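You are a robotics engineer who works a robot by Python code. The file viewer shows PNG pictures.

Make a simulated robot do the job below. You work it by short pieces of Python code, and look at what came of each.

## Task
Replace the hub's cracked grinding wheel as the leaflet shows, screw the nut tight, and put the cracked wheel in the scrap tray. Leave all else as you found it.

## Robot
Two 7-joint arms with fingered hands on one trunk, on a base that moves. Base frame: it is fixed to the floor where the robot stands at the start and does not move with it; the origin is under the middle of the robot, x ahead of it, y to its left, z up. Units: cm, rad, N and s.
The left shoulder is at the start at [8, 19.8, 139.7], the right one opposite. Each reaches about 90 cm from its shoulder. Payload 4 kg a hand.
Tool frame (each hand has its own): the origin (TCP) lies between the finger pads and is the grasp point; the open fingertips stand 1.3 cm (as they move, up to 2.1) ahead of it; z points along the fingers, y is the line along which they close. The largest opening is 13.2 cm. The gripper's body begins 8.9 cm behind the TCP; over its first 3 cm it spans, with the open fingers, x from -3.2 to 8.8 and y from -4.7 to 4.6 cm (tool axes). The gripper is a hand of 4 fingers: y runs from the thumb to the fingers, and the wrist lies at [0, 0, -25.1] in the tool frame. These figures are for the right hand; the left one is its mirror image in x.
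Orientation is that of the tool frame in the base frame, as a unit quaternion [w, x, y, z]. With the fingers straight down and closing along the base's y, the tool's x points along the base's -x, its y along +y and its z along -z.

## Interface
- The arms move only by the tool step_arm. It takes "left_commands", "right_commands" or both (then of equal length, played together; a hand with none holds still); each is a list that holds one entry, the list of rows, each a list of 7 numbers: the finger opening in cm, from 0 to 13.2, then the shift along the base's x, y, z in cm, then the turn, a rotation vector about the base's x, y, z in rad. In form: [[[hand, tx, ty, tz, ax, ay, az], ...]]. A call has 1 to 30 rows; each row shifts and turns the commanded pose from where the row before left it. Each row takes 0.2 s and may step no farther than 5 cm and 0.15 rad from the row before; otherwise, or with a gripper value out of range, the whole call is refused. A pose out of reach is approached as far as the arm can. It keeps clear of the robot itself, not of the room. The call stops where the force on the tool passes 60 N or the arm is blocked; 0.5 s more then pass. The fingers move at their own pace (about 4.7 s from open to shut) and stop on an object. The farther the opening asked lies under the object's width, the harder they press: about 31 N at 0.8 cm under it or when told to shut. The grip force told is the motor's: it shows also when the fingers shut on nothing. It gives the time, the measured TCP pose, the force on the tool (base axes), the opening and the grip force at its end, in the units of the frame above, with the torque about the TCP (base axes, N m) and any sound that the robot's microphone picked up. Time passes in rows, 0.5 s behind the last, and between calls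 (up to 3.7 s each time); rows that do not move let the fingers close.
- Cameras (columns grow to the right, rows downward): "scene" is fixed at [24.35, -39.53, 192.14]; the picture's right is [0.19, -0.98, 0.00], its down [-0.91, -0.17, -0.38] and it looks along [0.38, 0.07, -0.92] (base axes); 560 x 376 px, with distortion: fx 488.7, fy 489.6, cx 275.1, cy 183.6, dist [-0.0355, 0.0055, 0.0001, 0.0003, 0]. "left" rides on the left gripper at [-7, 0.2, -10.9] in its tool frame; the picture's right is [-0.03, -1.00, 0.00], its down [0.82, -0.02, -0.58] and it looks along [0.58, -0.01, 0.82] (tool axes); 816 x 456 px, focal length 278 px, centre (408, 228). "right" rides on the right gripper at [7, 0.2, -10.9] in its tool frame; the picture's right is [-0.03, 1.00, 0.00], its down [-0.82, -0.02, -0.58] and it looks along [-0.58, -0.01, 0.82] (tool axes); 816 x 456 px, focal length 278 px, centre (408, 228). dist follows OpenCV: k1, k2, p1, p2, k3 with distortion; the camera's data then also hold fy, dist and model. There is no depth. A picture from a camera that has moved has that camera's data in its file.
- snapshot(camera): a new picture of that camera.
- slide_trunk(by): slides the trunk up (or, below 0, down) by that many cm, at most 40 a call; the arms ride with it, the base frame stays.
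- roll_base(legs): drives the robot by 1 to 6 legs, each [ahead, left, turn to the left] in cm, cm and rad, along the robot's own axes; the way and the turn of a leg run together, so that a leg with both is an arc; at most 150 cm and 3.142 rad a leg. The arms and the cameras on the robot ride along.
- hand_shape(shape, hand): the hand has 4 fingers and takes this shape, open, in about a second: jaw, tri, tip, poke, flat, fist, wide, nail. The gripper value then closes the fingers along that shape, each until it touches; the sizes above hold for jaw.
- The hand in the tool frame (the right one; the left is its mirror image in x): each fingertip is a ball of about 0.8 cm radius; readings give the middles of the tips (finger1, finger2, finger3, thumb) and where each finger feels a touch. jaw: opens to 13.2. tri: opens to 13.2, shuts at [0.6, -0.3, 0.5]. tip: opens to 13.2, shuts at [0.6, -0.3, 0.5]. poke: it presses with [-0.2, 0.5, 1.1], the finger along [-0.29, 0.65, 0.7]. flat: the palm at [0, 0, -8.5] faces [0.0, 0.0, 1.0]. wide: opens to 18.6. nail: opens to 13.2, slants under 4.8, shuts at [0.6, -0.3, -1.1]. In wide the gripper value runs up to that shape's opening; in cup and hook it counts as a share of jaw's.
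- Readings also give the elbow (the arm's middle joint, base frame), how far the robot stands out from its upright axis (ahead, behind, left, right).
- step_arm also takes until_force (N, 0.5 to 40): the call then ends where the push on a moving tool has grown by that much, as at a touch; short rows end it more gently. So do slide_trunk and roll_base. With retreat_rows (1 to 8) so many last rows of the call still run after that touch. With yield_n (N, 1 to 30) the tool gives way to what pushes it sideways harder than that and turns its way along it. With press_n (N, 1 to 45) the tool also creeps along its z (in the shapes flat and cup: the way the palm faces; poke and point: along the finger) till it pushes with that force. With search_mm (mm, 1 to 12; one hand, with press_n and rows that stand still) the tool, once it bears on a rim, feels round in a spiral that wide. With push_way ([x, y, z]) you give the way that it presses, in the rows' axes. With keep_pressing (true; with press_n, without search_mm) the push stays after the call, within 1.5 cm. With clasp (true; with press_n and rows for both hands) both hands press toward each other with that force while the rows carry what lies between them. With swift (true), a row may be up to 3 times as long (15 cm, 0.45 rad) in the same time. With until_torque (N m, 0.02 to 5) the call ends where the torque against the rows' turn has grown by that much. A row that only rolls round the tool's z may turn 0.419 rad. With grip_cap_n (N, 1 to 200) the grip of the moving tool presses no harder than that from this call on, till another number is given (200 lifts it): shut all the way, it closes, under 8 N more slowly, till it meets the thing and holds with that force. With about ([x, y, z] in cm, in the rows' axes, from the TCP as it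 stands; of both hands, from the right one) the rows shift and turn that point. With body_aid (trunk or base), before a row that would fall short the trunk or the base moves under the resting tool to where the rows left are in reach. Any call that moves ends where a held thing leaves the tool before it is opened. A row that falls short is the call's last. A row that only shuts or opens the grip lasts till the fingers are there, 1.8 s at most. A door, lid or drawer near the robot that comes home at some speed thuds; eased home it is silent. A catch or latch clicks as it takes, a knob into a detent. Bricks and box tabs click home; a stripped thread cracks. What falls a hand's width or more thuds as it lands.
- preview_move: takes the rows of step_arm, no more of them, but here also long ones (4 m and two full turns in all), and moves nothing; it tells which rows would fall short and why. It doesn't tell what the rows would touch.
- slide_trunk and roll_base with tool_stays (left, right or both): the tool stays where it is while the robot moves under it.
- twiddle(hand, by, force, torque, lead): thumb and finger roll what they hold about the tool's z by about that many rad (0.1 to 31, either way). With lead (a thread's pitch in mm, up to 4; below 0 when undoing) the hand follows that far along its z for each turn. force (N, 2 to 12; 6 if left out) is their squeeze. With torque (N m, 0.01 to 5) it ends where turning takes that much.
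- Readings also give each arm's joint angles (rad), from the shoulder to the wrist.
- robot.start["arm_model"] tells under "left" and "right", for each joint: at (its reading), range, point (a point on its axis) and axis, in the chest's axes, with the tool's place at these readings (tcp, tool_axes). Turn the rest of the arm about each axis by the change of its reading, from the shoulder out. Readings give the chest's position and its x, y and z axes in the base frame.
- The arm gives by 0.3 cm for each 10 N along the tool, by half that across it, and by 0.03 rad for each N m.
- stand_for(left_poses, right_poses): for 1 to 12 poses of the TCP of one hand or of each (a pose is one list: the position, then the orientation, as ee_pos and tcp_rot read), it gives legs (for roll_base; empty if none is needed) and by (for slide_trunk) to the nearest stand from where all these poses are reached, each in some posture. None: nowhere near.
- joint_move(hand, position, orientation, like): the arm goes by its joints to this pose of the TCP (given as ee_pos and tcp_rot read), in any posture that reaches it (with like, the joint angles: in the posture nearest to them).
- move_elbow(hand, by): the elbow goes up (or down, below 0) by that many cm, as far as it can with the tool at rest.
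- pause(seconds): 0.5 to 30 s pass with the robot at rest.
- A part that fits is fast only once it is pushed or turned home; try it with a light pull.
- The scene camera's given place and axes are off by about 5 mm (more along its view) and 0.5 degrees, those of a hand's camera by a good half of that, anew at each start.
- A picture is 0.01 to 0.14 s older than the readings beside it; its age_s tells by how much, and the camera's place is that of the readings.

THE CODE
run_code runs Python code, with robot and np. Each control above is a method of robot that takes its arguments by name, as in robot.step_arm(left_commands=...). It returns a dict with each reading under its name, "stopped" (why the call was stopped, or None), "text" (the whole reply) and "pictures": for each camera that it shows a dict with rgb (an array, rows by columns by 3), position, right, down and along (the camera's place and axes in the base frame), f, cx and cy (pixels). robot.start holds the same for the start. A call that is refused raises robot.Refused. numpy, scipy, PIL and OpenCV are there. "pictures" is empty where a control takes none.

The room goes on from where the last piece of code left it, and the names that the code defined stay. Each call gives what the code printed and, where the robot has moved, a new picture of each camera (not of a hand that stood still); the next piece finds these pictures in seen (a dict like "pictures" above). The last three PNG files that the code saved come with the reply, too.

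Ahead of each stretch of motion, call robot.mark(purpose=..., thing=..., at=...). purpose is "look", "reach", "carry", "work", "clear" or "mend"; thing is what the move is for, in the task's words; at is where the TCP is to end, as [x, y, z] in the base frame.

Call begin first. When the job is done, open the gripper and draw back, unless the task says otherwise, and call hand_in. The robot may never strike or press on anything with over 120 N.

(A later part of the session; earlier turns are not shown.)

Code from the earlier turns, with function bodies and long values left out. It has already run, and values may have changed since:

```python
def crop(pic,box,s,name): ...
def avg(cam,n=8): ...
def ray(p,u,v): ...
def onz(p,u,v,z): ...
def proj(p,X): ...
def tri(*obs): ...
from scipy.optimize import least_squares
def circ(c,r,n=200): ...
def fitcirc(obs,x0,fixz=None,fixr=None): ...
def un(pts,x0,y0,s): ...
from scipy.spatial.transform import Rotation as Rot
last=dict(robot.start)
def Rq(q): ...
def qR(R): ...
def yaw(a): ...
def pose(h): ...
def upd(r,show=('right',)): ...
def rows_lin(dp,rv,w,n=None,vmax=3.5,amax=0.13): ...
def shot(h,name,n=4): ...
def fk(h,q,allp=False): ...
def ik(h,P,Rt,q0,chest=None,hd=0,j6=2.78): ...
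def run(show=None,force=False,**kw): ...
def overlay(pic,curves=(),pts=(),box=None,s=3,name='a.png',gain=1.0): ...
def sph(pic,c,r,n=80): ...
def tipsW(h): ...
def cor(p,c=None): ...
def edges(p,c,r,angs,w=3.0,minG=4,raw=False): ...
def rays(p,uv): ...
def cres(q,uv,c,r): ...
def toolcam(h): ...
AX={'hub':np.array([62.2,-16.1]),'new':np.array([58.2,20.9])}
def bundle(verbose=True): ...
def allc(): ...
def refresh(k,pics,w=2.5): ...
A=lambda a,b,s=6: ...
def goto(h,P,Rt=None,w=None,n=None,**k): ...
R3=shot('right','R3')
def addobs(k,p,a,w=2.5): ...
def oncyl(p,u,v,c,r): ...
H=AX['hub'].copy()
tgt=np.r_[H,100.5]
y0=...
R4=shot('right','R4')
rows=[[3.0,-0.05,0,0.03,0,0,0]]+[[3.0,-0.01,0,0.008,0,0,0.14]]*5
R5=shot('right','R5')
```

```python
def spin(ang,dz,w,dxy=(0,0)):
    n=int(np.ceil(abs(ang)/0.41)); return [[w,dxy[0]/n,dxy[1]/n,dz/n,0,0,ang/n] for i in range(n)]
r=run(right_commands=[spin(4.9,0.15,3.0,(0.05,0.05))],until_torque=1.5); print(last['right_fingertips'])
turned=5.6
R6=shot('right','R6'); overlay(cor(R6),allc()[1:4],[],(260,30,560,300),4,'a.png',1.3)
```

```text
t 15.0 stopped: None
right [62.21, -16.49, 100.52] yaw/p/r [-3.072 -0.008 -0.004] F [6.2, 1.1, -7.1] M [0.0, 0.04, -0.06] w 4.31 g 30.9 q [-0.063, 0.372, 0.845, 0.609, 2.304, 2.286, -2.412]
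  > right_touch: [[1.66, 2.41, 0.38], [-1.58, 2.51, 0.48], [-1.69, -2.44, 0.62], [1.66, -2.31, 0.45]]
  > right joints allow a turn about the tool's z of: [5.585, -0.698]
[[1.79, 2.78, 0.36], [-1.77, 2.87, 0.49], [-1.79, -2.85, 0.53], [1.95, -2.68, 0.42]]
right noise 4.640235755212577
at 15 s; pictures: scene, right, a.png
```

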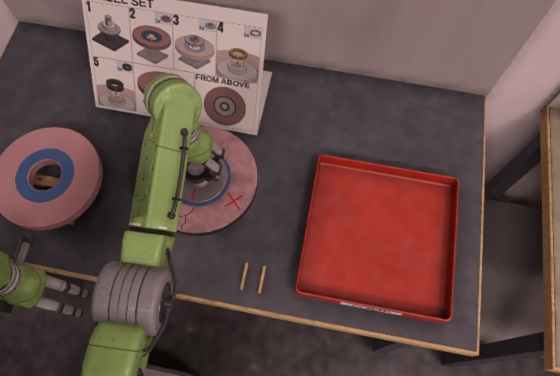

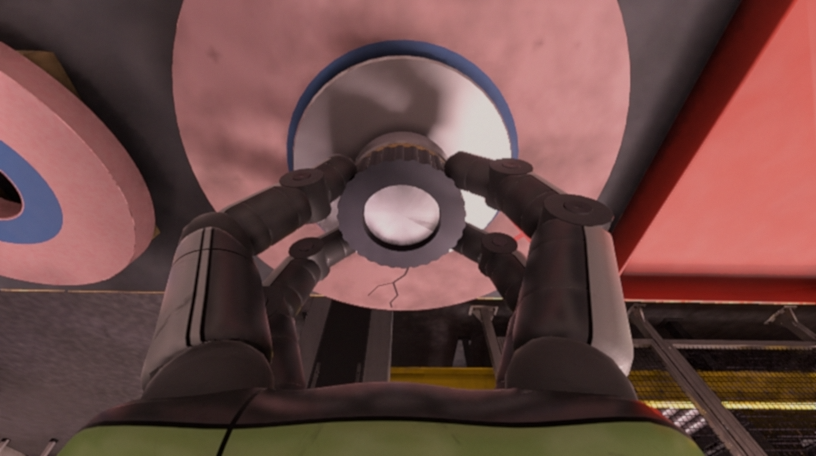

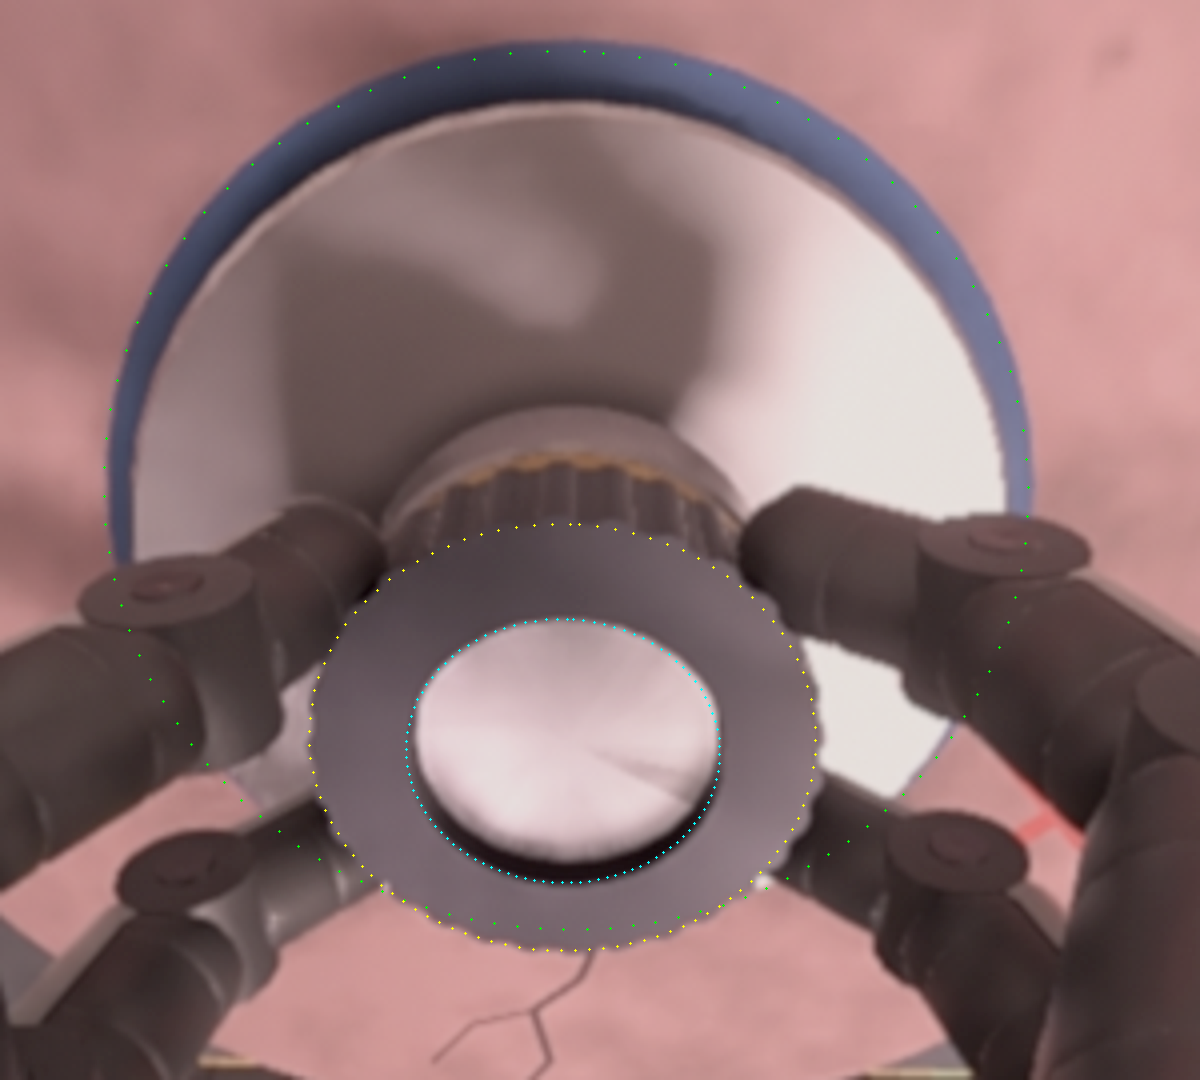

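```python
def camaz(p,c):
    d=p['position'][:2]-c[:2]; return np.degrees(np.arctan2(d[1],d[0]))
def fitc(p,c,r,angs,ws=(4,2),free='xyz'):
    c=np.array(c,float);q=cor(p);idx=['xyzr'.index(k) for k in free];v=np.r_[c,r]
    for w in ws:
        uv=edges(p,v[:3],v[3],angs,w)
        def f(x):
            y=v.copy();y[idx]=x;return cres(q,uv,y[:3],y[3])
        s=least_squares(f,v[idx],loss='soft_l1',f_scale=.4);v[idx]=s.x
    return v,round(float(np.median(abs(s.fun))),2),len(uv)
def nutheight(p,z0):
    a=camaz(p,H)
    b=fitc(p,np.r_[H,96.1],6.79,a+A(-66,67,4),(5,2.5))
    o=fitc(p,np.r_[b[0][:2],96.04],12.53,a+np.r_[A(-80,-45,3),A(45,80,3),A(160,200,3)],(5,2.5))
    n=fitc(p,np.r_[b[0][:2],z0],2.91,a+A(70,291,3),(5,2.5))
    print('blot',b[0].round(2),b[1:],'wheel',o[0].round(2),o[1:],'nut',n[0].round(2),n[1:],'nut-wheel',(n[0]-o[0])[:3].round(2))
    return n[0],o[0]
for p_ in(R3,R4,R5,R6): nutheight(p_,100.9)
```

```text
blot [ 61.96 -16.54  96.13   6.79] (0.08, 34) wheel [ 61.95 -16.55  96.04  12.53] (0.15, 36) nut [ 61.95 -16.53 100.87   2.91] (0.35, 74) nut-wheel [-0.    0.01  4.83]
blot [ 61.98 -16.68  96.08   6.79] (0.09, 34) wheel [ 61.95 -16.71  96.02  12.53] (0.09, 33) nut [ 62.   -16.65 100.94   2.91] (0.35, 72) nut-wheel [0.05 0.06 4.93]
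blot [ 62.09 -16.52  96.15   6.79] (0.08, 34) wheel [ 62.1  -16.59  96.11  12.53] (0.11, 35) nut [ 62.08 -16.49 101.01   2.91] (0.4, 72) nut-wheel [-0.03  0.11  4.9 ]
blot [ 62.07 -16.59  96.08   6.79] (0.08, 34) wheel [ 62.08 -16.59  96.01  12.53] (0.07, 35) nut [ 62.08 -16.58 101.04   2.91] (0.4, 74) nut-wheel [0.   0.01 5.02]
at 15 s; pictures: none, as the robot has not moved
```

```python
Z=[0]*6
def stroke(back_dz,fwd_dz,dxy=(0,0),ang=5.6):
    rows=[[5.7]+Z]+spin(-ang,back_dz,5.7,dxy)+[[3.4]+Z]+spin(ang,fwd_dz,3.4)
    return run(right_commands=[rows])
r=stroke(0.0,0.17,(0.06,0.02)); turned+=5.6
R7=shot('right','R7'); nutheight(R7,101.2); crop(R7,(260,30,560,300),3,'a.png')
```

```text
t 23.9 stopped: None
right [61.89, -16.57, 100.82] yaw/p/r [-3.078e+00  2.000e-03 -2.000e-03] F [2.2, 0.7, 0.1] M [-0.01, -0.04, -0.05] w 4.33 g 30.8 q [-0.063, 0.377, 0.855, 0.59, 2.299, 2.297, -2.414]
  > right_touch: [[1.62, 2.5, 0.38], [-1.57, 2.31, 0.44], [-1.65, -2.36, 0.43], [1.74, -2.39, 0.38]]
  > right joints allow a turn about the tool's z of: [5.585, -0.698]
right noise 5.393632542277736
blot [ 62.04 -16.53  96.04   6.79] (0.09, 34) wheel [ 62.   -16.53  96.    12.53] (0.11, 34) nut [ 62.06 -16.53 101.15   2.91] (0.38, 73) nut-wheel [ 0.06 -0.    5.15]
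at 24 s; pictures: scene, right, a.png
```

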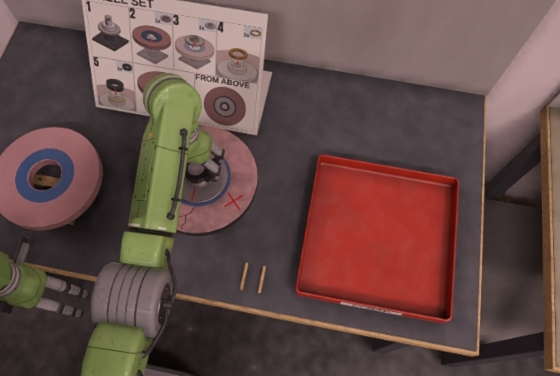

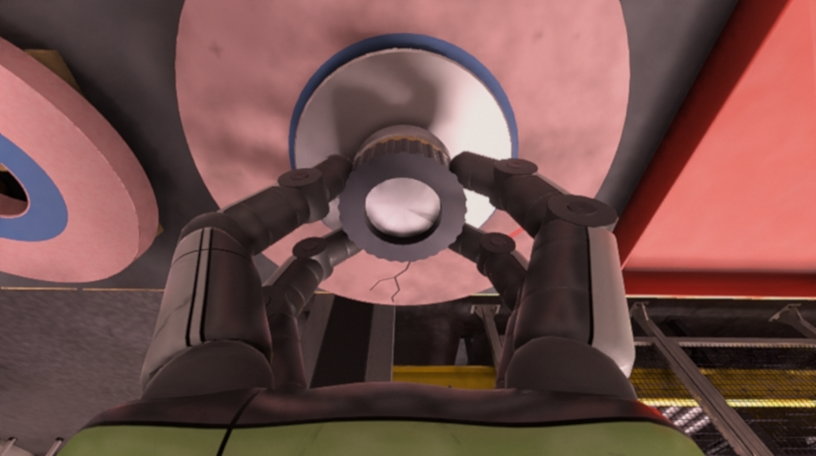

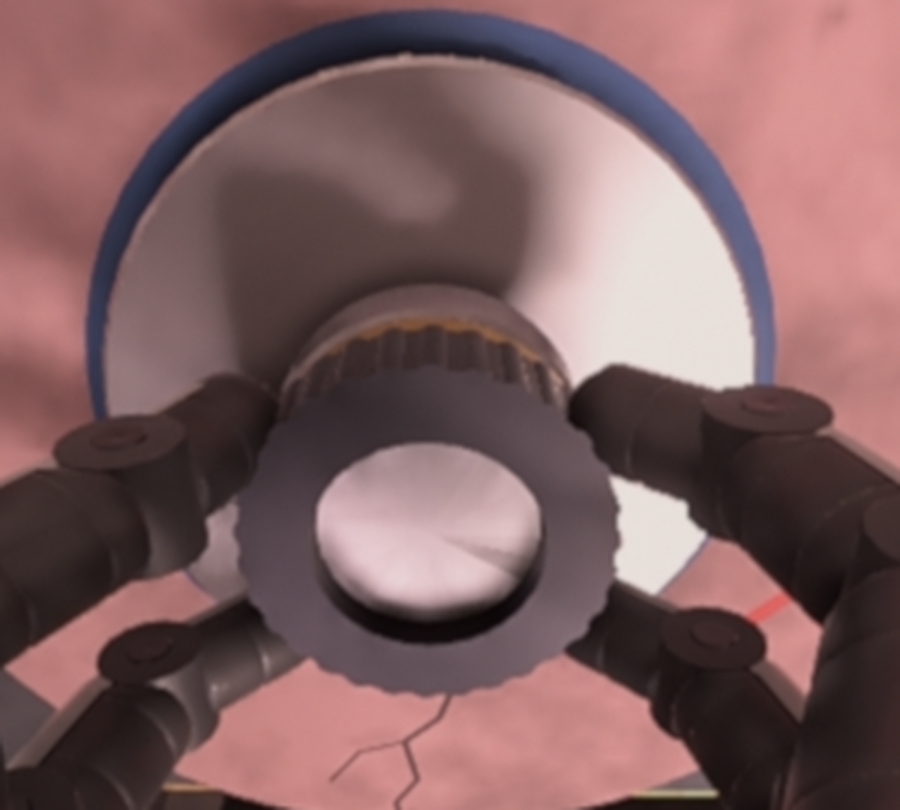

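```python
r=run(right_commands=[[[3.4,0,0,0.3,0,0,0]]])
R8=shot('right','R8'); nutheight(R8,101.3); crop(R8,(260,30,560,300),3,'a.png')
```

```text
t 24.3 stopped: None
right [61.89, -16.57, 100.84] yaw/p/r [-3.078  0.004 -0.004] F [0.3, 1.8, -5.1] M [-0.04, -0.1, 0.02] w 4.28 g 31.9 q [-0.063, 0.38, 0.855, 0.586, 2.297, 2.302, -2.414]
  > right_touch: [[1.62, 2.53, 0.38], [-1.59, 2.42, 0.51], [-1.59, -2.28, 0.46], [1.71, -2.4, 0.43]]
  > right joints allow a turn about the tool's z of: [5.585, -0.698]
right noise 3.8100832772763105
blot [ 61.98 -16.55  96.05   6.79] (0.09, 34) wheel [ 61.92 -16.56  96.03  12.53] (0.11, 34) nut [ 62.   -16.54 101.17   2.91] (0.37, 72) nut-wheel [0.08 0.02 5.14]
at 24 s; pictures: scene, a.png
```

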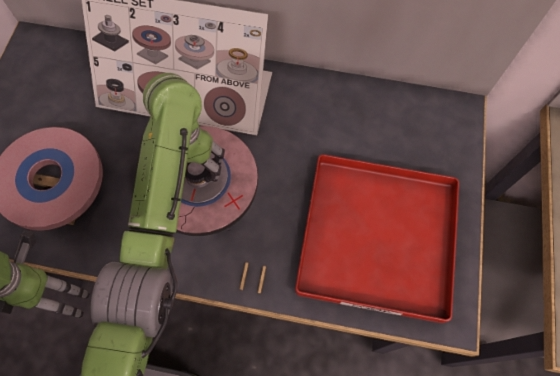

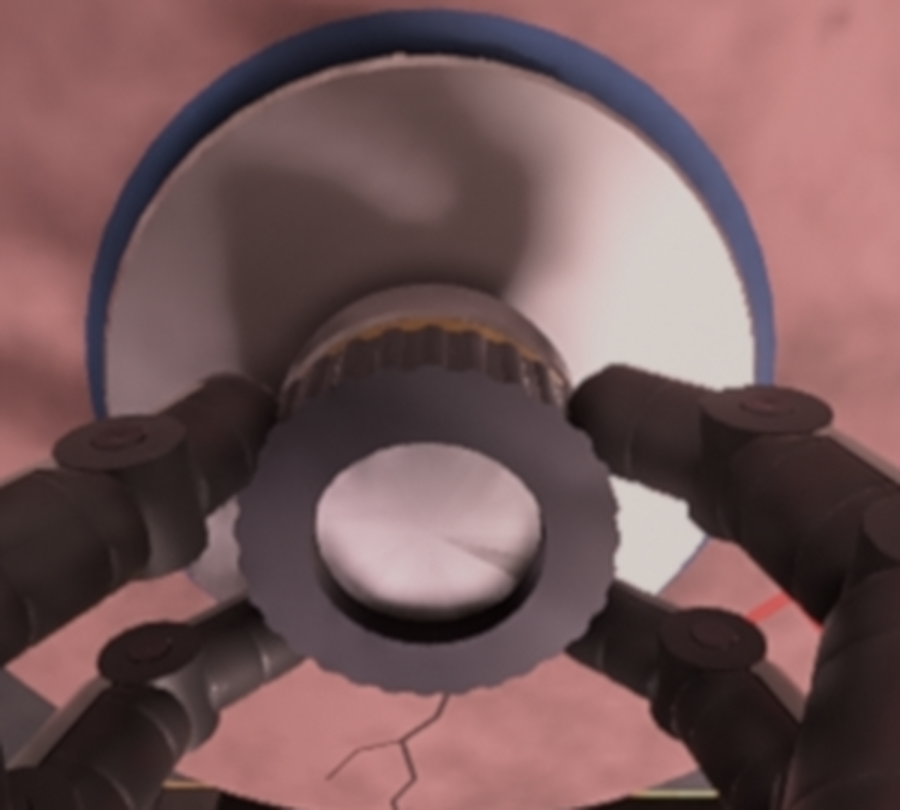

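```python
r=stroke(-0.35,0.5,(0.0,0.02)); turned+=5.6
R8=shot('right','R8'); nutheight(R8,101.4); crop(R8,(260,30,560,300),3,'a.png')
```

```text
t 32.9 stopped: None
right [61.89, -16.49, 100.92] yaw/p/r [-3.074  0.    -0.   ] F [1.4, 0.9, -6.1] M [-0.03, 0.03, -0.02] w 4.31 g 31.4 q [-0.061, 0.368, 0.878, 0.579, 2.3, 2.302, -2.421]
  > right_touch: [[1.67, 2.52, 0.43], [-1.55, 2.41, 0.39], [-1.6, -2.47, 0.39], [1.69, -2.41, 0.4]]
  > right joints allow a turn about the tool's z of: [5.76, -0.698]
right noise 3.7780091645938825
blot [ 61.9  -16.5   95.95   6.79] (0.09, 34) wheel [ 61.87 -16.5   95.89  12.53] (0.1, 34) nut [ 61.89 -16.49 101.16   2.91] (0.42, 73) nut-wheel [0.02 0.01 5.27]
at 33 s; pictures: scene, a.png
```

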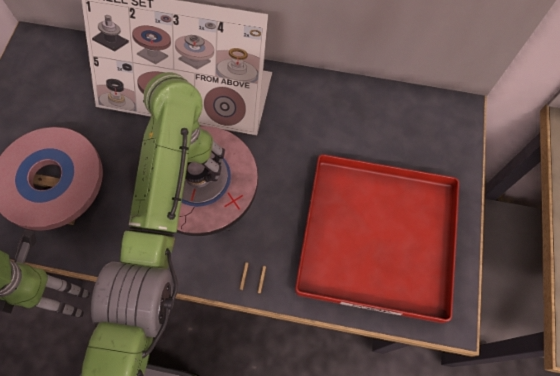

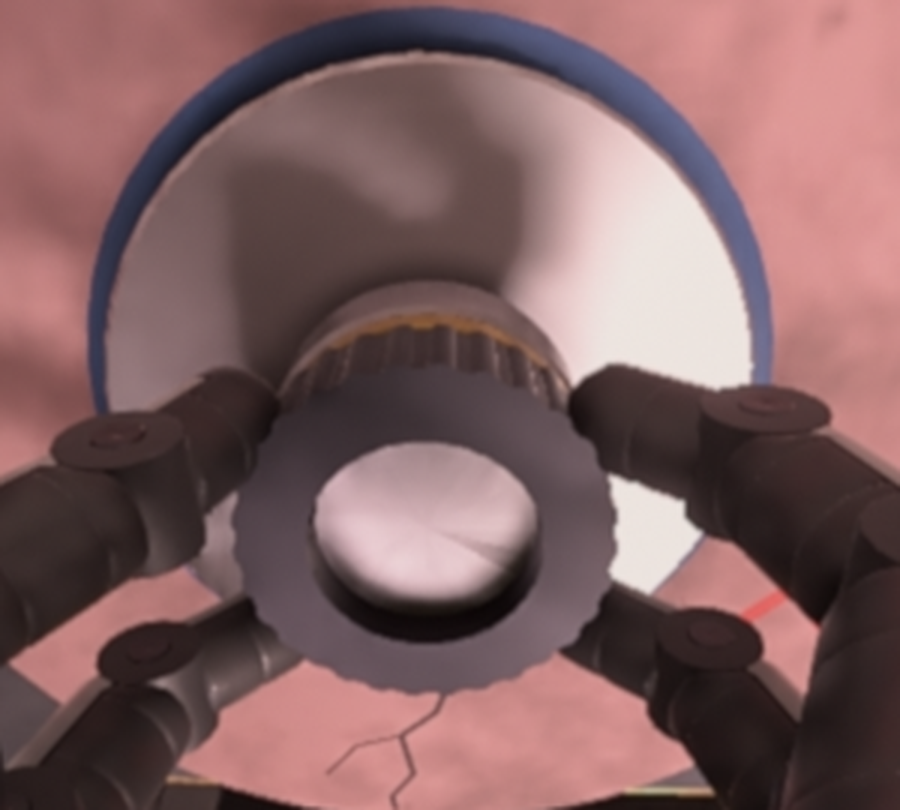

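```python
hprev=5.27
for i in range(3):
    r=stroke(-0.38,0.51); turned+=5.6
    R8=shot('right','R8',2); n_,o_=nutheight(R8,96.04+hprev+0.15); h_=n_[2]-o_[2]
    free=(h_-hprev>0.22) or last['right_wrist_force'][2]>-3.8 or h_-hprev<0.06
    hprev=h_
    if free or r['stopped']: break
print(turned,hprev,free); crop(R8,(260,30,560,300),3,'a.png')
```

```text
t 41.8 stopped: None
right [61.89, -16.48, 100.99] yaw/p/r [-3.078e+00 -2.000e-03 -2.000e-03] F [5.4, 1.9, -5.8] M [-0.07, -0.01, -0.05] w 4.29 g 31.2 q [-0.061, 0.367, 0.887, 0.574, 2.297, 2.302, -2.417]
  > right_touch: [[1.61, 2.5, 0.46], [-1.58, 2.38, 0.37], [-1.57, -2.35, 0.44], [1.73, -2.44, 0.45]]
  > right joints allow a turn about the tool's z of: [5.76, -0.698]
right noise 3.72447477711845
blot [ 62.04 -16.52  96.08   6.79] (0.1, 34) wheel [ 62.   -16.53  96.04  12.53] (0.13, 34) nut [ 62.06 -16.52 101.47   2.91] (0.42, 71) nut-wheel [0.06 0.02 5.43]
t 51.0 stopped: None
right [62.01, -16.47, 101.33] yaw/p/r [-3.074e+00  6.000e-03  2.000e-03] F [3.7, 0.0, -4.8] M [-0.02, -0.08, -0.03] w 4.32 g 30.7 q [-0.061, 0.37, 0.892, 0.565, 2.295, 2.309, -2.426]
  > right_touch: [[1.62, 2.44, 0.43], [-1.57, 2.54, 0.43], [-1.61, -2.31, 0.4], [1.84, -2.42, 0.37]]
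  > right joints allow a turn about the tool's z of: [5.76, -0.698]
right noise 6.766705814270153
blot [ 62.07 -16.57  95.97   6.79] (0.1, 34) wheel [ 61.99 -16.58  95.94  12.53] (0.13, 34) nut [ 62.09 -16.56 101.48   2.91] (0.38, 73) nut-wheel [0.1  0.02 5.54]
t 59.9 stopped: None
right [61.88, -16.53, 101.75] yaw/p/r [-3.074e+00 -2.000e-03  0.000e+00] F [0.0, -0.5, -2.4] M [0.06, -0.02, -0.02] w 4.3 g 31.3 q [-0.061, 0.375, 0.899, 0.559, 2.292, 2.313, -2.426]
  > right_touch: [[1.59, 2.53, 0.53], [-1.67, 2.45, 0.33], [-1.58, -2.38, 0.39], [1.7, -2.35, 0.41]]
  > right joints allow a turn about the tool's z of: [5.76, -0.698]
right noise 1.8491003217807591
blot [ 62.11 -16.57  96.06   6.79] (0.09, 34) wheel [ 62.07 -16.57  96.03  12.53] (0.11, 34) nut [ 62.03 -16.6  102.21   2.91] (0.4, 71) nut-wheel [-0.04 -0.03  6.17]
33.6 6.1749392190377534 True
at 60 s; pictures: scene, right, a.png
```

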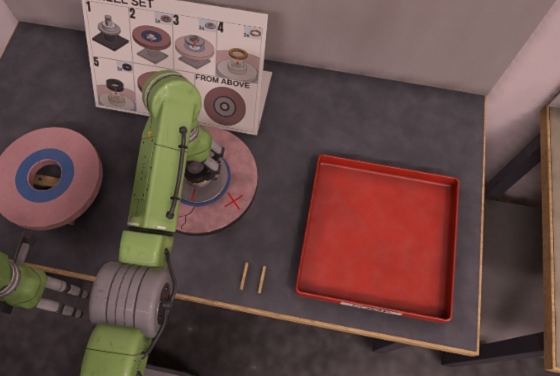

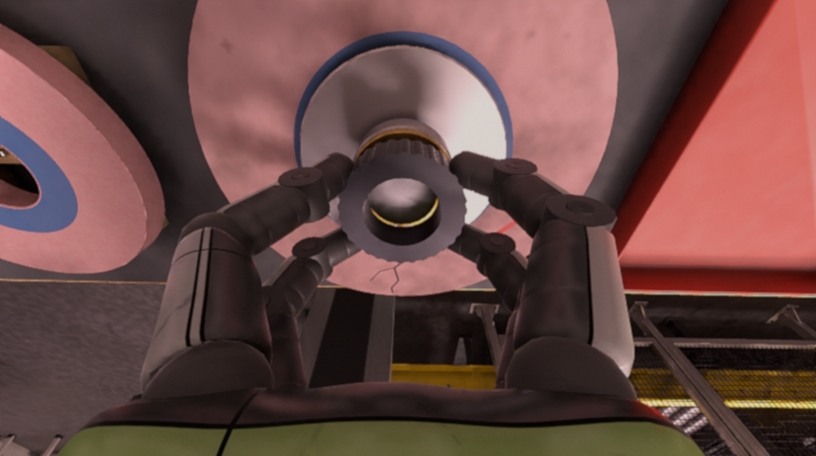

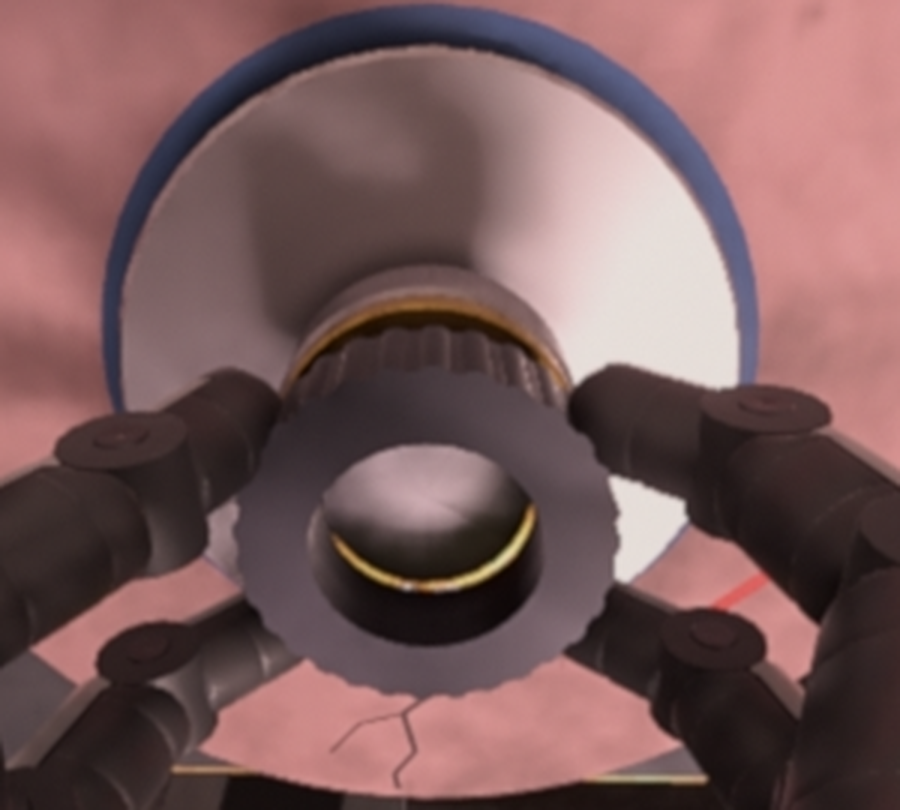

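```python
def path(h,segs):
    # segs: (P, rotvec or target Rot or None, width, nrows)
    p,R=pose(h);rows=[]
    for P_,rv,w,n in segs:
        if rv is None: rv=np.zeros(3)
        elif isinstance(rv,Rot): rv=(rv*R.inv()).as_rotvec()
        elif np.isscalar(rv): rv=np.array([0,0,rv])
        P_=p if P_ is None else np.array(P_,float)
        rows+=rows_lin(P_-p,rv,w,n);p=P_;R=Rot.from_rotvec(rv)*R
    return rows
p,R=pose('right')
NUT=np.array([43.5,-18.0])
robot.mark(purpose='carry',thing='nut',at=[*NUT,86.5])
rows=path('right',[(p+[0,0,2],None,3.4,2),([59,-16.7,104.3],-0.4,3.4,1),([45.5,-17.8,101.5],-1.9,3.4,5),([*NUT,98.5],-0.7,3.4,2),([*NUT,96],-0.2,3.4,1),([*NUT,88.2],yaw(0),3.4,3)])
r=run(right_commands=[rows])
R9=shot('right','R9')
```

```text
Traceback (most recent call last):
  File "code20", line 16, in <module>
    r=run(right_commands=[rows])
  File "code6", line 8, in run
    return upd(robot.step_arm(**kw),show)
               ~~~~~~~~~~~~~~^^^^^^
Refused: row 3 steps farther than a row can; nothing moved
at 60 s; pictures: scene
```

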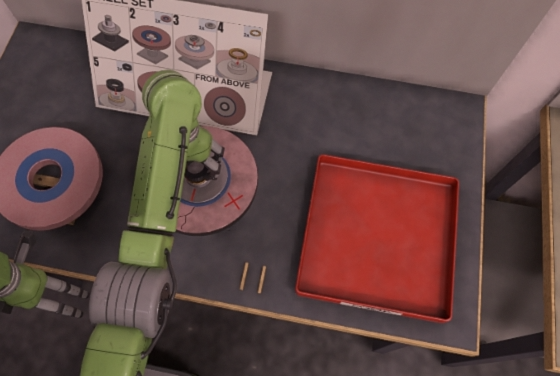

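```python
rows=path('right',[(p+[0,0,2],-0.28,3.4,2),([59,-16.7,104.3],-0.44,3.4,3),([45.5,-17.8,101.5],-1.47,3.4,10),([*NUT,98.5],-0.44,3.4,3),([*NUT,88.2],yaw(0),3.4,5)])
r=run(right_commands=[rows])
R9=shot('right','R9')
```

```text
t 65.8 stopped: None
right [43.38, -18.07, 88.27] yaw/p/r [-0.002  0.004  0.004] F [0.7, -0.5, -1.9] M [0.01, 0.0, -0.01] w 4.31 g 30.9 q [-0.047, -0.061, 0.229, 1.717, 2.222, 2.419, 0.698]
  > right_touch: [[1.61, 2.45, 0.37], [-1.54, 2.39, 0.47], [-1.58, -2.4, 0.46], [1.76, -2.47, 0.36]]
  > right joints allow a turn about the tool's z of: [2.269, -4.014]
right noise 3.903224355356087
at 66 s; pictures: scene, right
```

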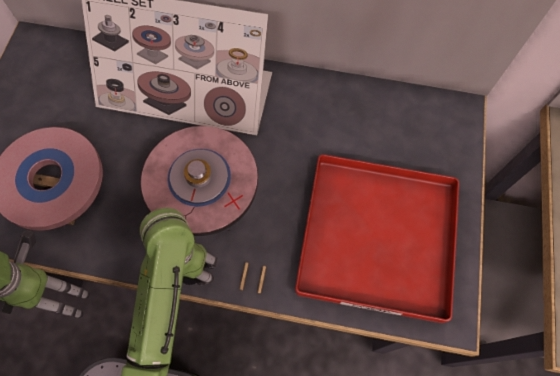

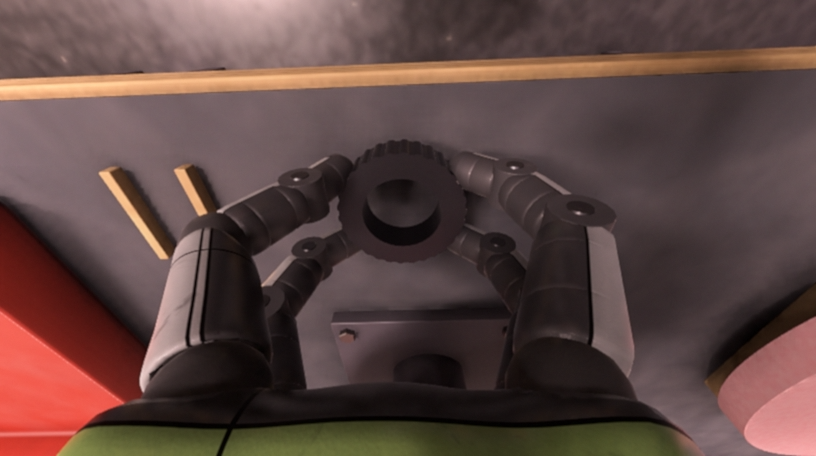

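```python
r=run(right_commands=[rows_lin([0,0,-2.6],[0,0,0],3.4,10)],until_force=4)
R10=shot('right','R10'); crop(R10,(60,100,300,300),5,'a.png')
S2=avg('scene',4); crop(S2,(160,140,240,215),12,'b.png')
```

```text
t 68.2 stopped: stopped in row 10 (right hand): the force on the tool changed by as much as was asked; the commanded pose now lies on the row's line, as far along as the tool got
right [43.6, -18.08, 86.32] yaw/p/r [-0.002  0.002  0.004] F [-0.1, -0.3, -1.4] M [-0.04, -0.03, 0.0] w 4.31 g 31.2 q [-0.047, -0.044, 0.183, 1.693, 2.293, 2.316, 0.77]
  > right_touch: [[1.62, 2.5, 0.44], [-1.62, 2.41, 0.41], [-1.61, -2.41, 0.47], [1.77, -2.35, 0.36]]
  > right joints allow a turn about the tool's z of: [2.269, -3.84]
  > stopped in row 10 (right hand): the force on the tool changed by as much as was asked; the commanded pose now lies on the row's line, as far along as the tool got
right noise 1.9983078718869598
scene noise 0.6033509138646549
at 68 s; pictures: scene, right, a.png, b.png
```

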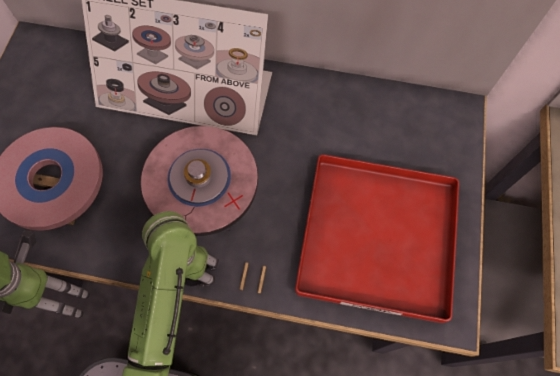

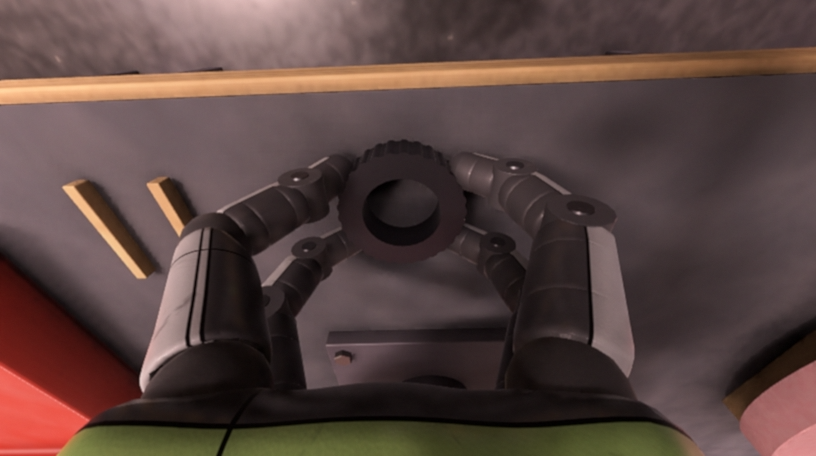

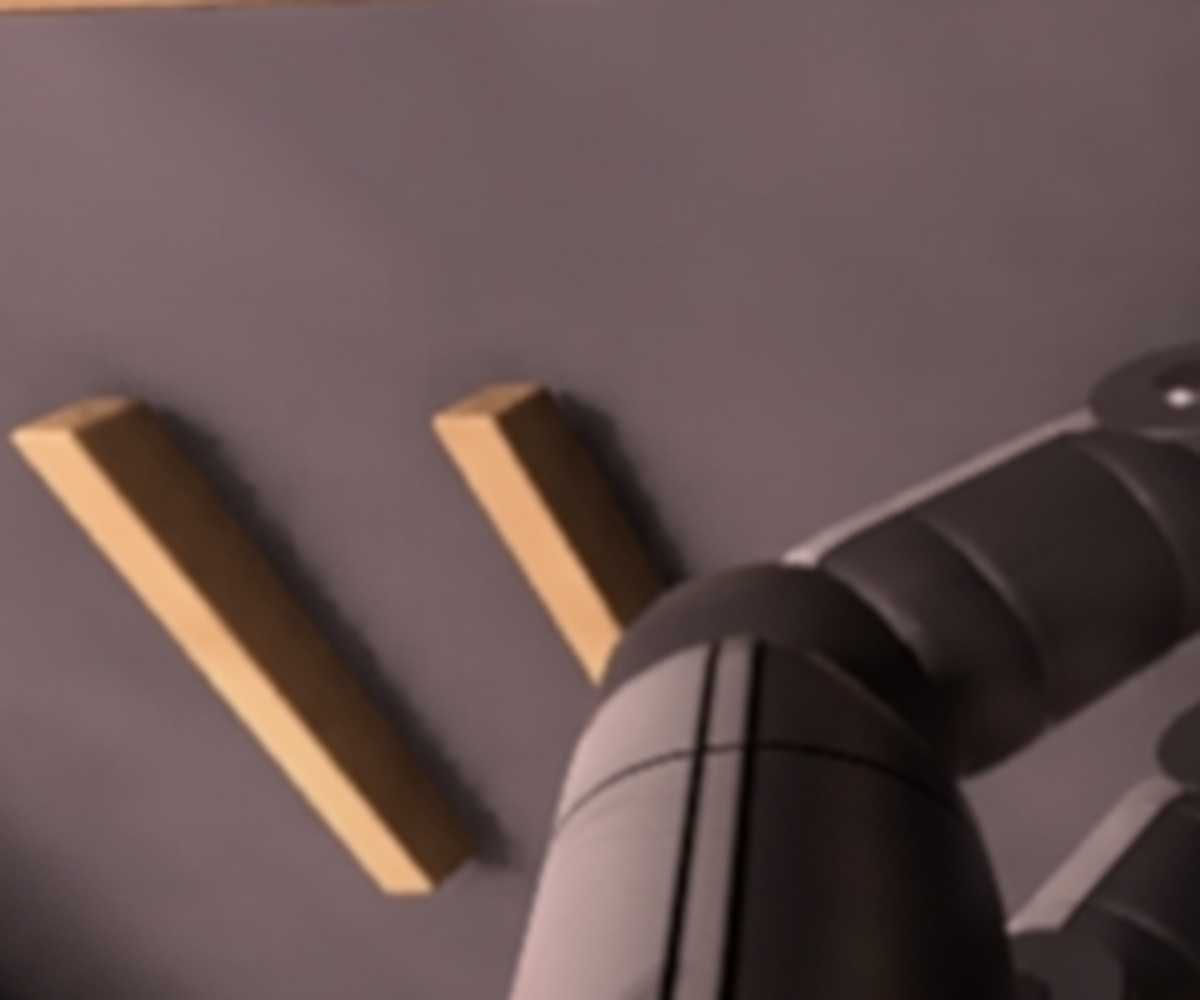

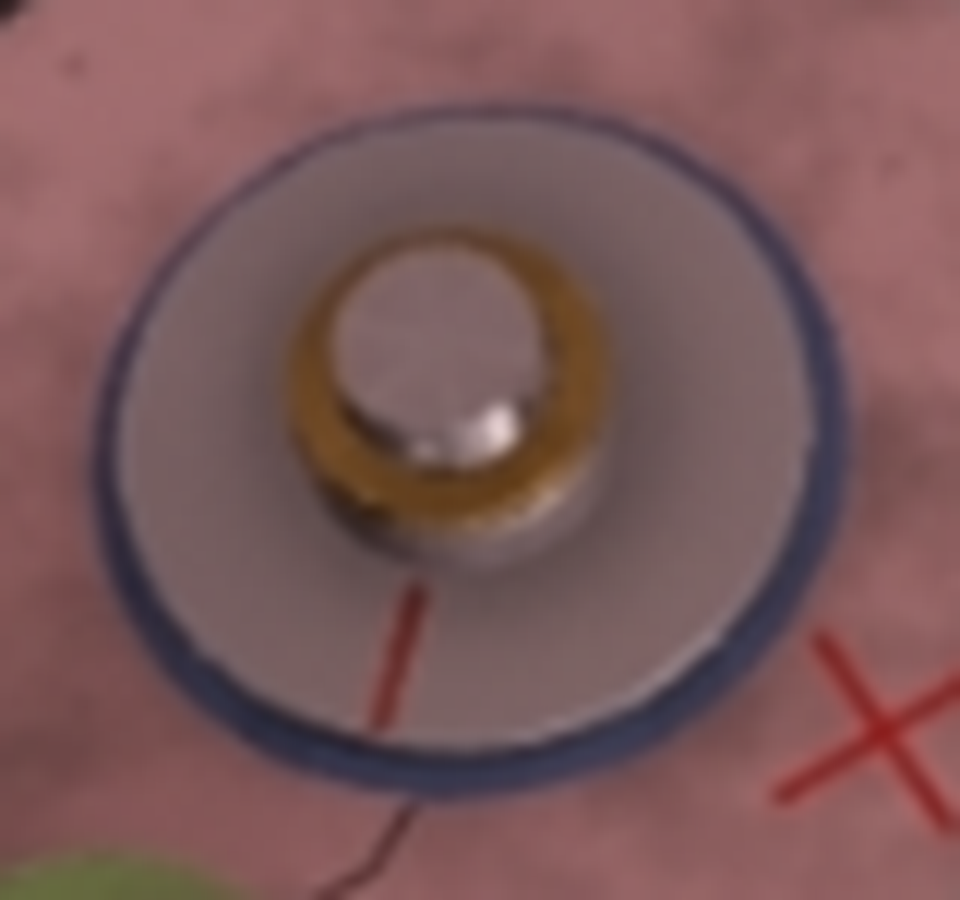

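```python
NUTP=pose('right')[0].copy()
robot.mark(purpose='clear',thing='nut',at=[*NUT,99])
rows=[[6.0]+Z]+path('right',[([*NUT,88.5],None,6.0,1),([*NUT,99],None,6.0,3)])
r=run(right_commands=[rows])
robot.mark(purpose='reach',thing='washer',at=[57,H[1],103.3])
rows=path('right',[([47,-17.6,102],None,6.0,1),([57,H[1],103.3],yaw(0),6.0,3)])
r=run(right_commands=[rows])
R11=shot('right','R11'); crop(R11,(320,130,490,300),7,'a.png')
```

```text
t 70.6 stopped: None
right [43.5, -17.82, 98.96] yaw/p/r [-0.002  0.004  0.004] F [0.4, -0.3, -0.7] M [-0.01, 0.01, -0.02] w 6.04 g 0.0 q [-0.051, -0.358, 0.99, 1.431, 1.833, 2.88, 0.312]
  > right joints allow a turn about the tool's z of: [2.618, -3.665]
t 72.4 stopped: None
right [57.07, -16.71, 103.17] yaw/p/r [-0.002  0.002 -0.004] F [-0.5, -0.6, -0.4] M [-0.01, -0.02, 0.03] w 6.04 g 0.0 q [-0.065, 0.154, 0.988, 0.833, 2.075, 2.601, 0.572]
  > right joints allow a turn about the tool's z of: [2.618, -3.84]
right noise 1.9324639898411478
at 72 s; pictures: scene, right, a.png
```

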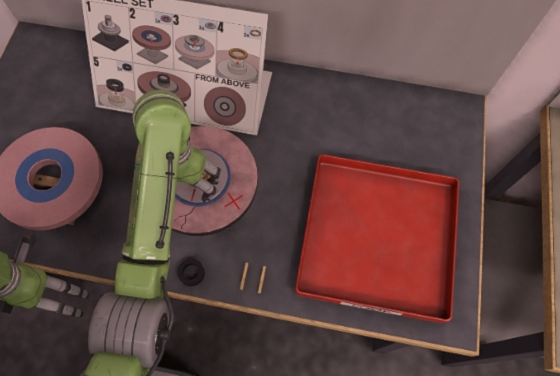

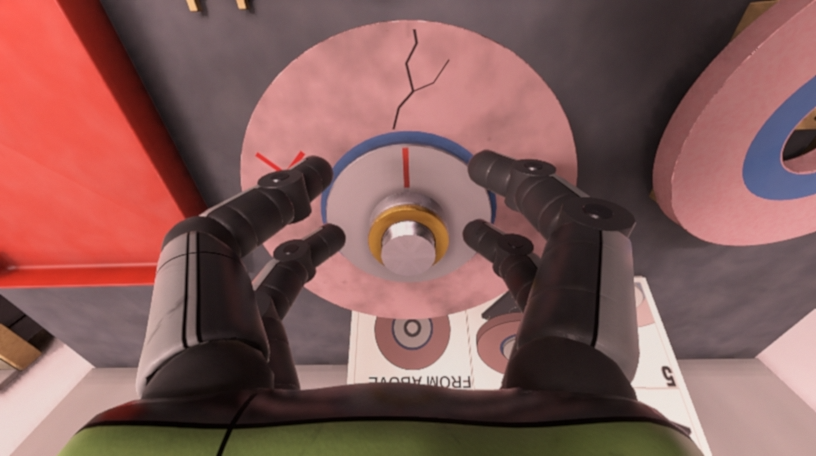

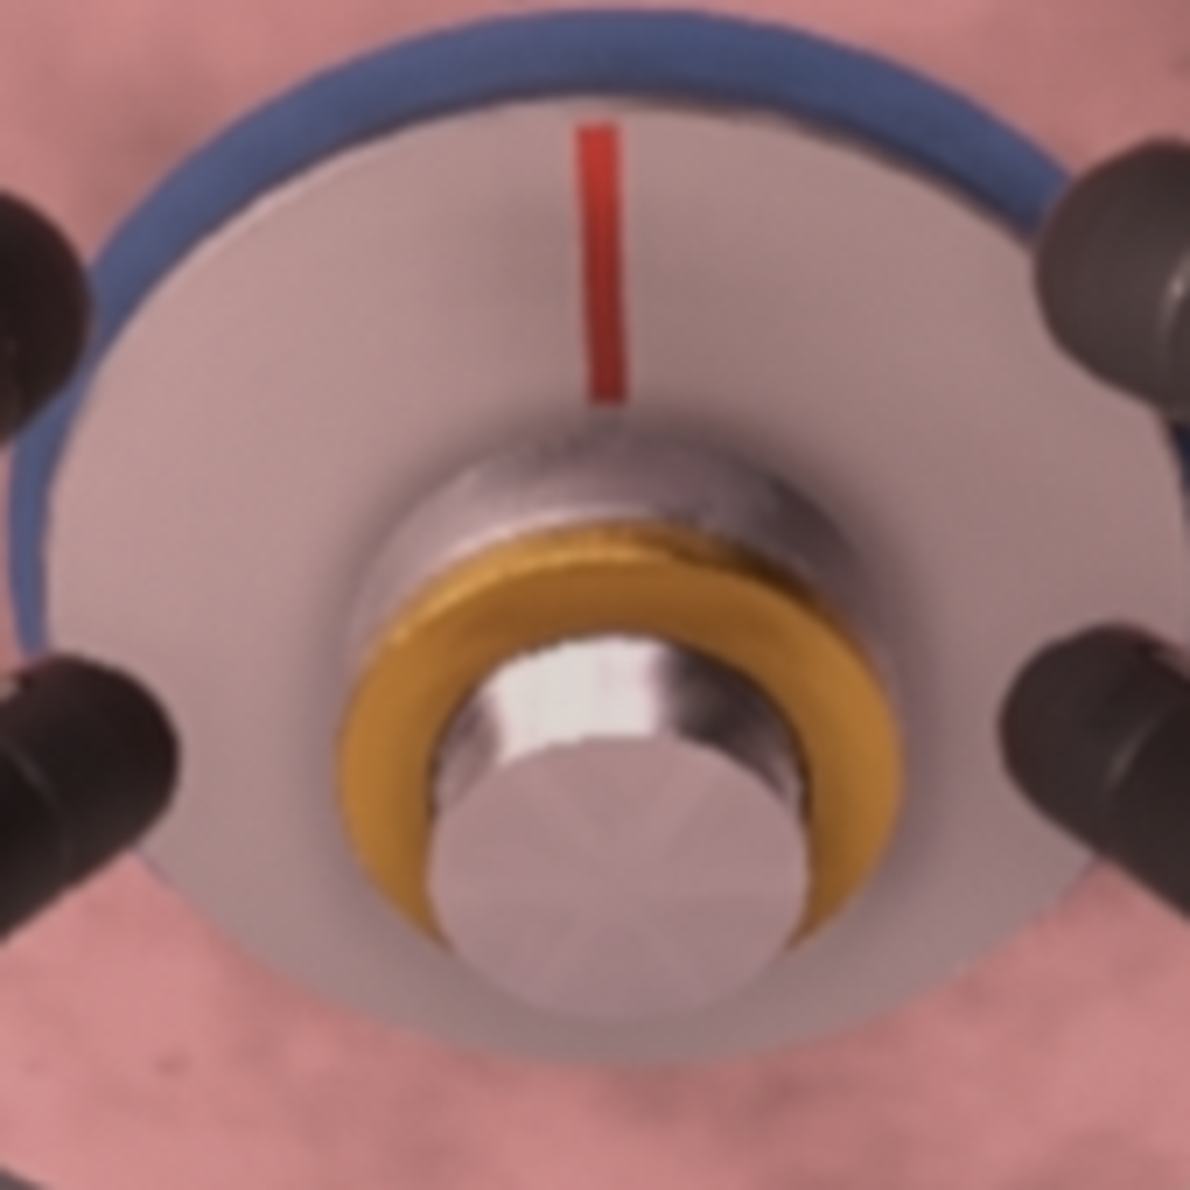

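```python
b=fitc(R11,np.r_[H,96.04],12.53,np.r_[A(105,255,4),A(-35,35,4)],(5,2.5));print(b)
c=b[0][:2]
st=fitc(R11,np.r_[c,100.6],1.78,A(0,360,6),(4,2),'zr');print('stud',st)
wa=fitc(R11,np.r_[c,99.2],2.75,np.r_[A(50,110,4),A(250,310,4)],(4,2),'zr');print('washer top',wa)
for nm,v,r_ in[('wtop',555,2.75),('wbot',524,2.75),('collartop',505,2.95),('collarbase',428,2.95),('win',632,1.85)]:
    print(nm,oncyl(R11,320+612/7,130+v/7,c,r_)[0])
overlay(cor(R11),[circ(st[0][:3],st[0][3]),circ(np.r_[c,99.2],2.75),circ(np.r_[c,98.6],2.75),circ(np.r_[c,98.6],3.0),circ(np.r_[c,97.1],3.0)],[],(340,170,480,290),9,'a.png',1.2)
```

```text
(array([ 61.9940032 , -16.54049218,  95.94249175,  12.53      ]), 0.15, 56)
stud (array([ 61.9940032 , -16.54049218, 100.45596069,   1.76506235]), 0.2, 56)
washer top (array([ 61.9940032 , -16.54049218,  98.9902451 ,   2.81045583]), 0.13, 30)
wtop [ 59.24 -16.5   99.08]
wbot [ 59.24 -16.5   98.51]
collartop [ 59.04 -16.49  98.51]
collarbase [ 59.04 -16.5   96.96]
win [ 60.14 -16.53  98.99]
at 72 s; pictures: a.png
```

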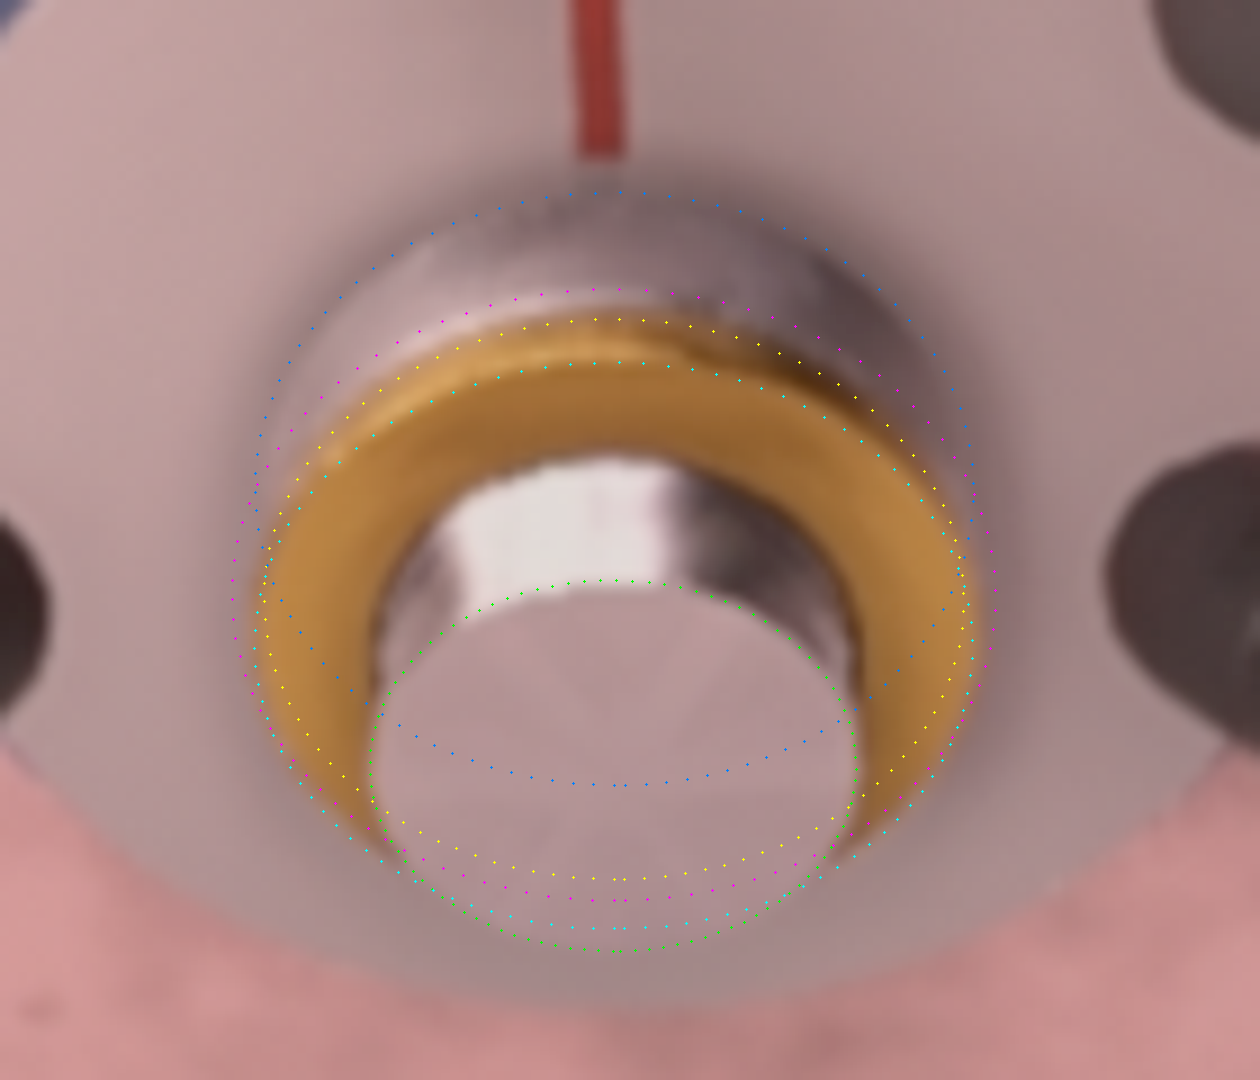

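```python
H=np.array([62.0,-16.55])
robot.mark(purpose='reach',thing='washer',at=[*H,99.5])
rows=path('right',[([61.3,H[1],103],None,5.6,2),([*H,101.6],yaw(0),5.6,1),([*H,99.5],None,5.6,2)])
r=run(right_commands=[rows]); print(last['right_fingertips'])
def hubfit(p,z=96.04):
    a=camaz(p,H)
    o=fitc(p,np.r_[H,z],12.53,a+np.r_[A(-80,-48,3),A(48,80,3),A(160,200,3)],(6,2.5))
    print('wheel seen',o[0].round(2),o[1:]); return o[0][:3]
def truetcp(p,seen,true):
    # TCP from the camera's own pose, shifted by the error seen on a fixed thing
    tc=toolcam(p['hand']); A_=np.stack([p['right'],p['down'],p['along']],1);B=np.stack([tc['right'],tc['down'],tc['along']],1)
    return p['position']-A_@np.linalg.inv(B)@tc['position']+np.array(true)-seen
R12=shot('right','R12'); o=hubfit(R12); print(truetcp(R12,o,np.r_[H,96.04]))
crop(R12,(280,90,540,300),5,'a.png')
```

```text
t 74.5 stopped: None
right [61.91, -16.47, 99.63] yaw/p/r [ 0.    -0.006 -0.   ] F [-0.1, 0.4, 0.6] M [-0.01, -0.02, 0.01] w 5.59 g 0.1 q [-0.063, 0.421, 0.642, 0.798, 2.265, 2.351, 0.757]
  > right joints allow a turn about the tool's z of: [2.269, -4.014]
[[1.75, 3.42, 0.44], [-1.79, 3.59, 0.49], [-1.83, -3.6, 0.56], [1.78, -3.64, 0.45]]
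right noise 4.364052427934387
wheel seen [ 61.98 -16.52  96.07  12.53] (0.15, 35)
[ 61.85825304 -16.49260276  99.64231983]
at 75 s; pictures: scene, right, a.png
```

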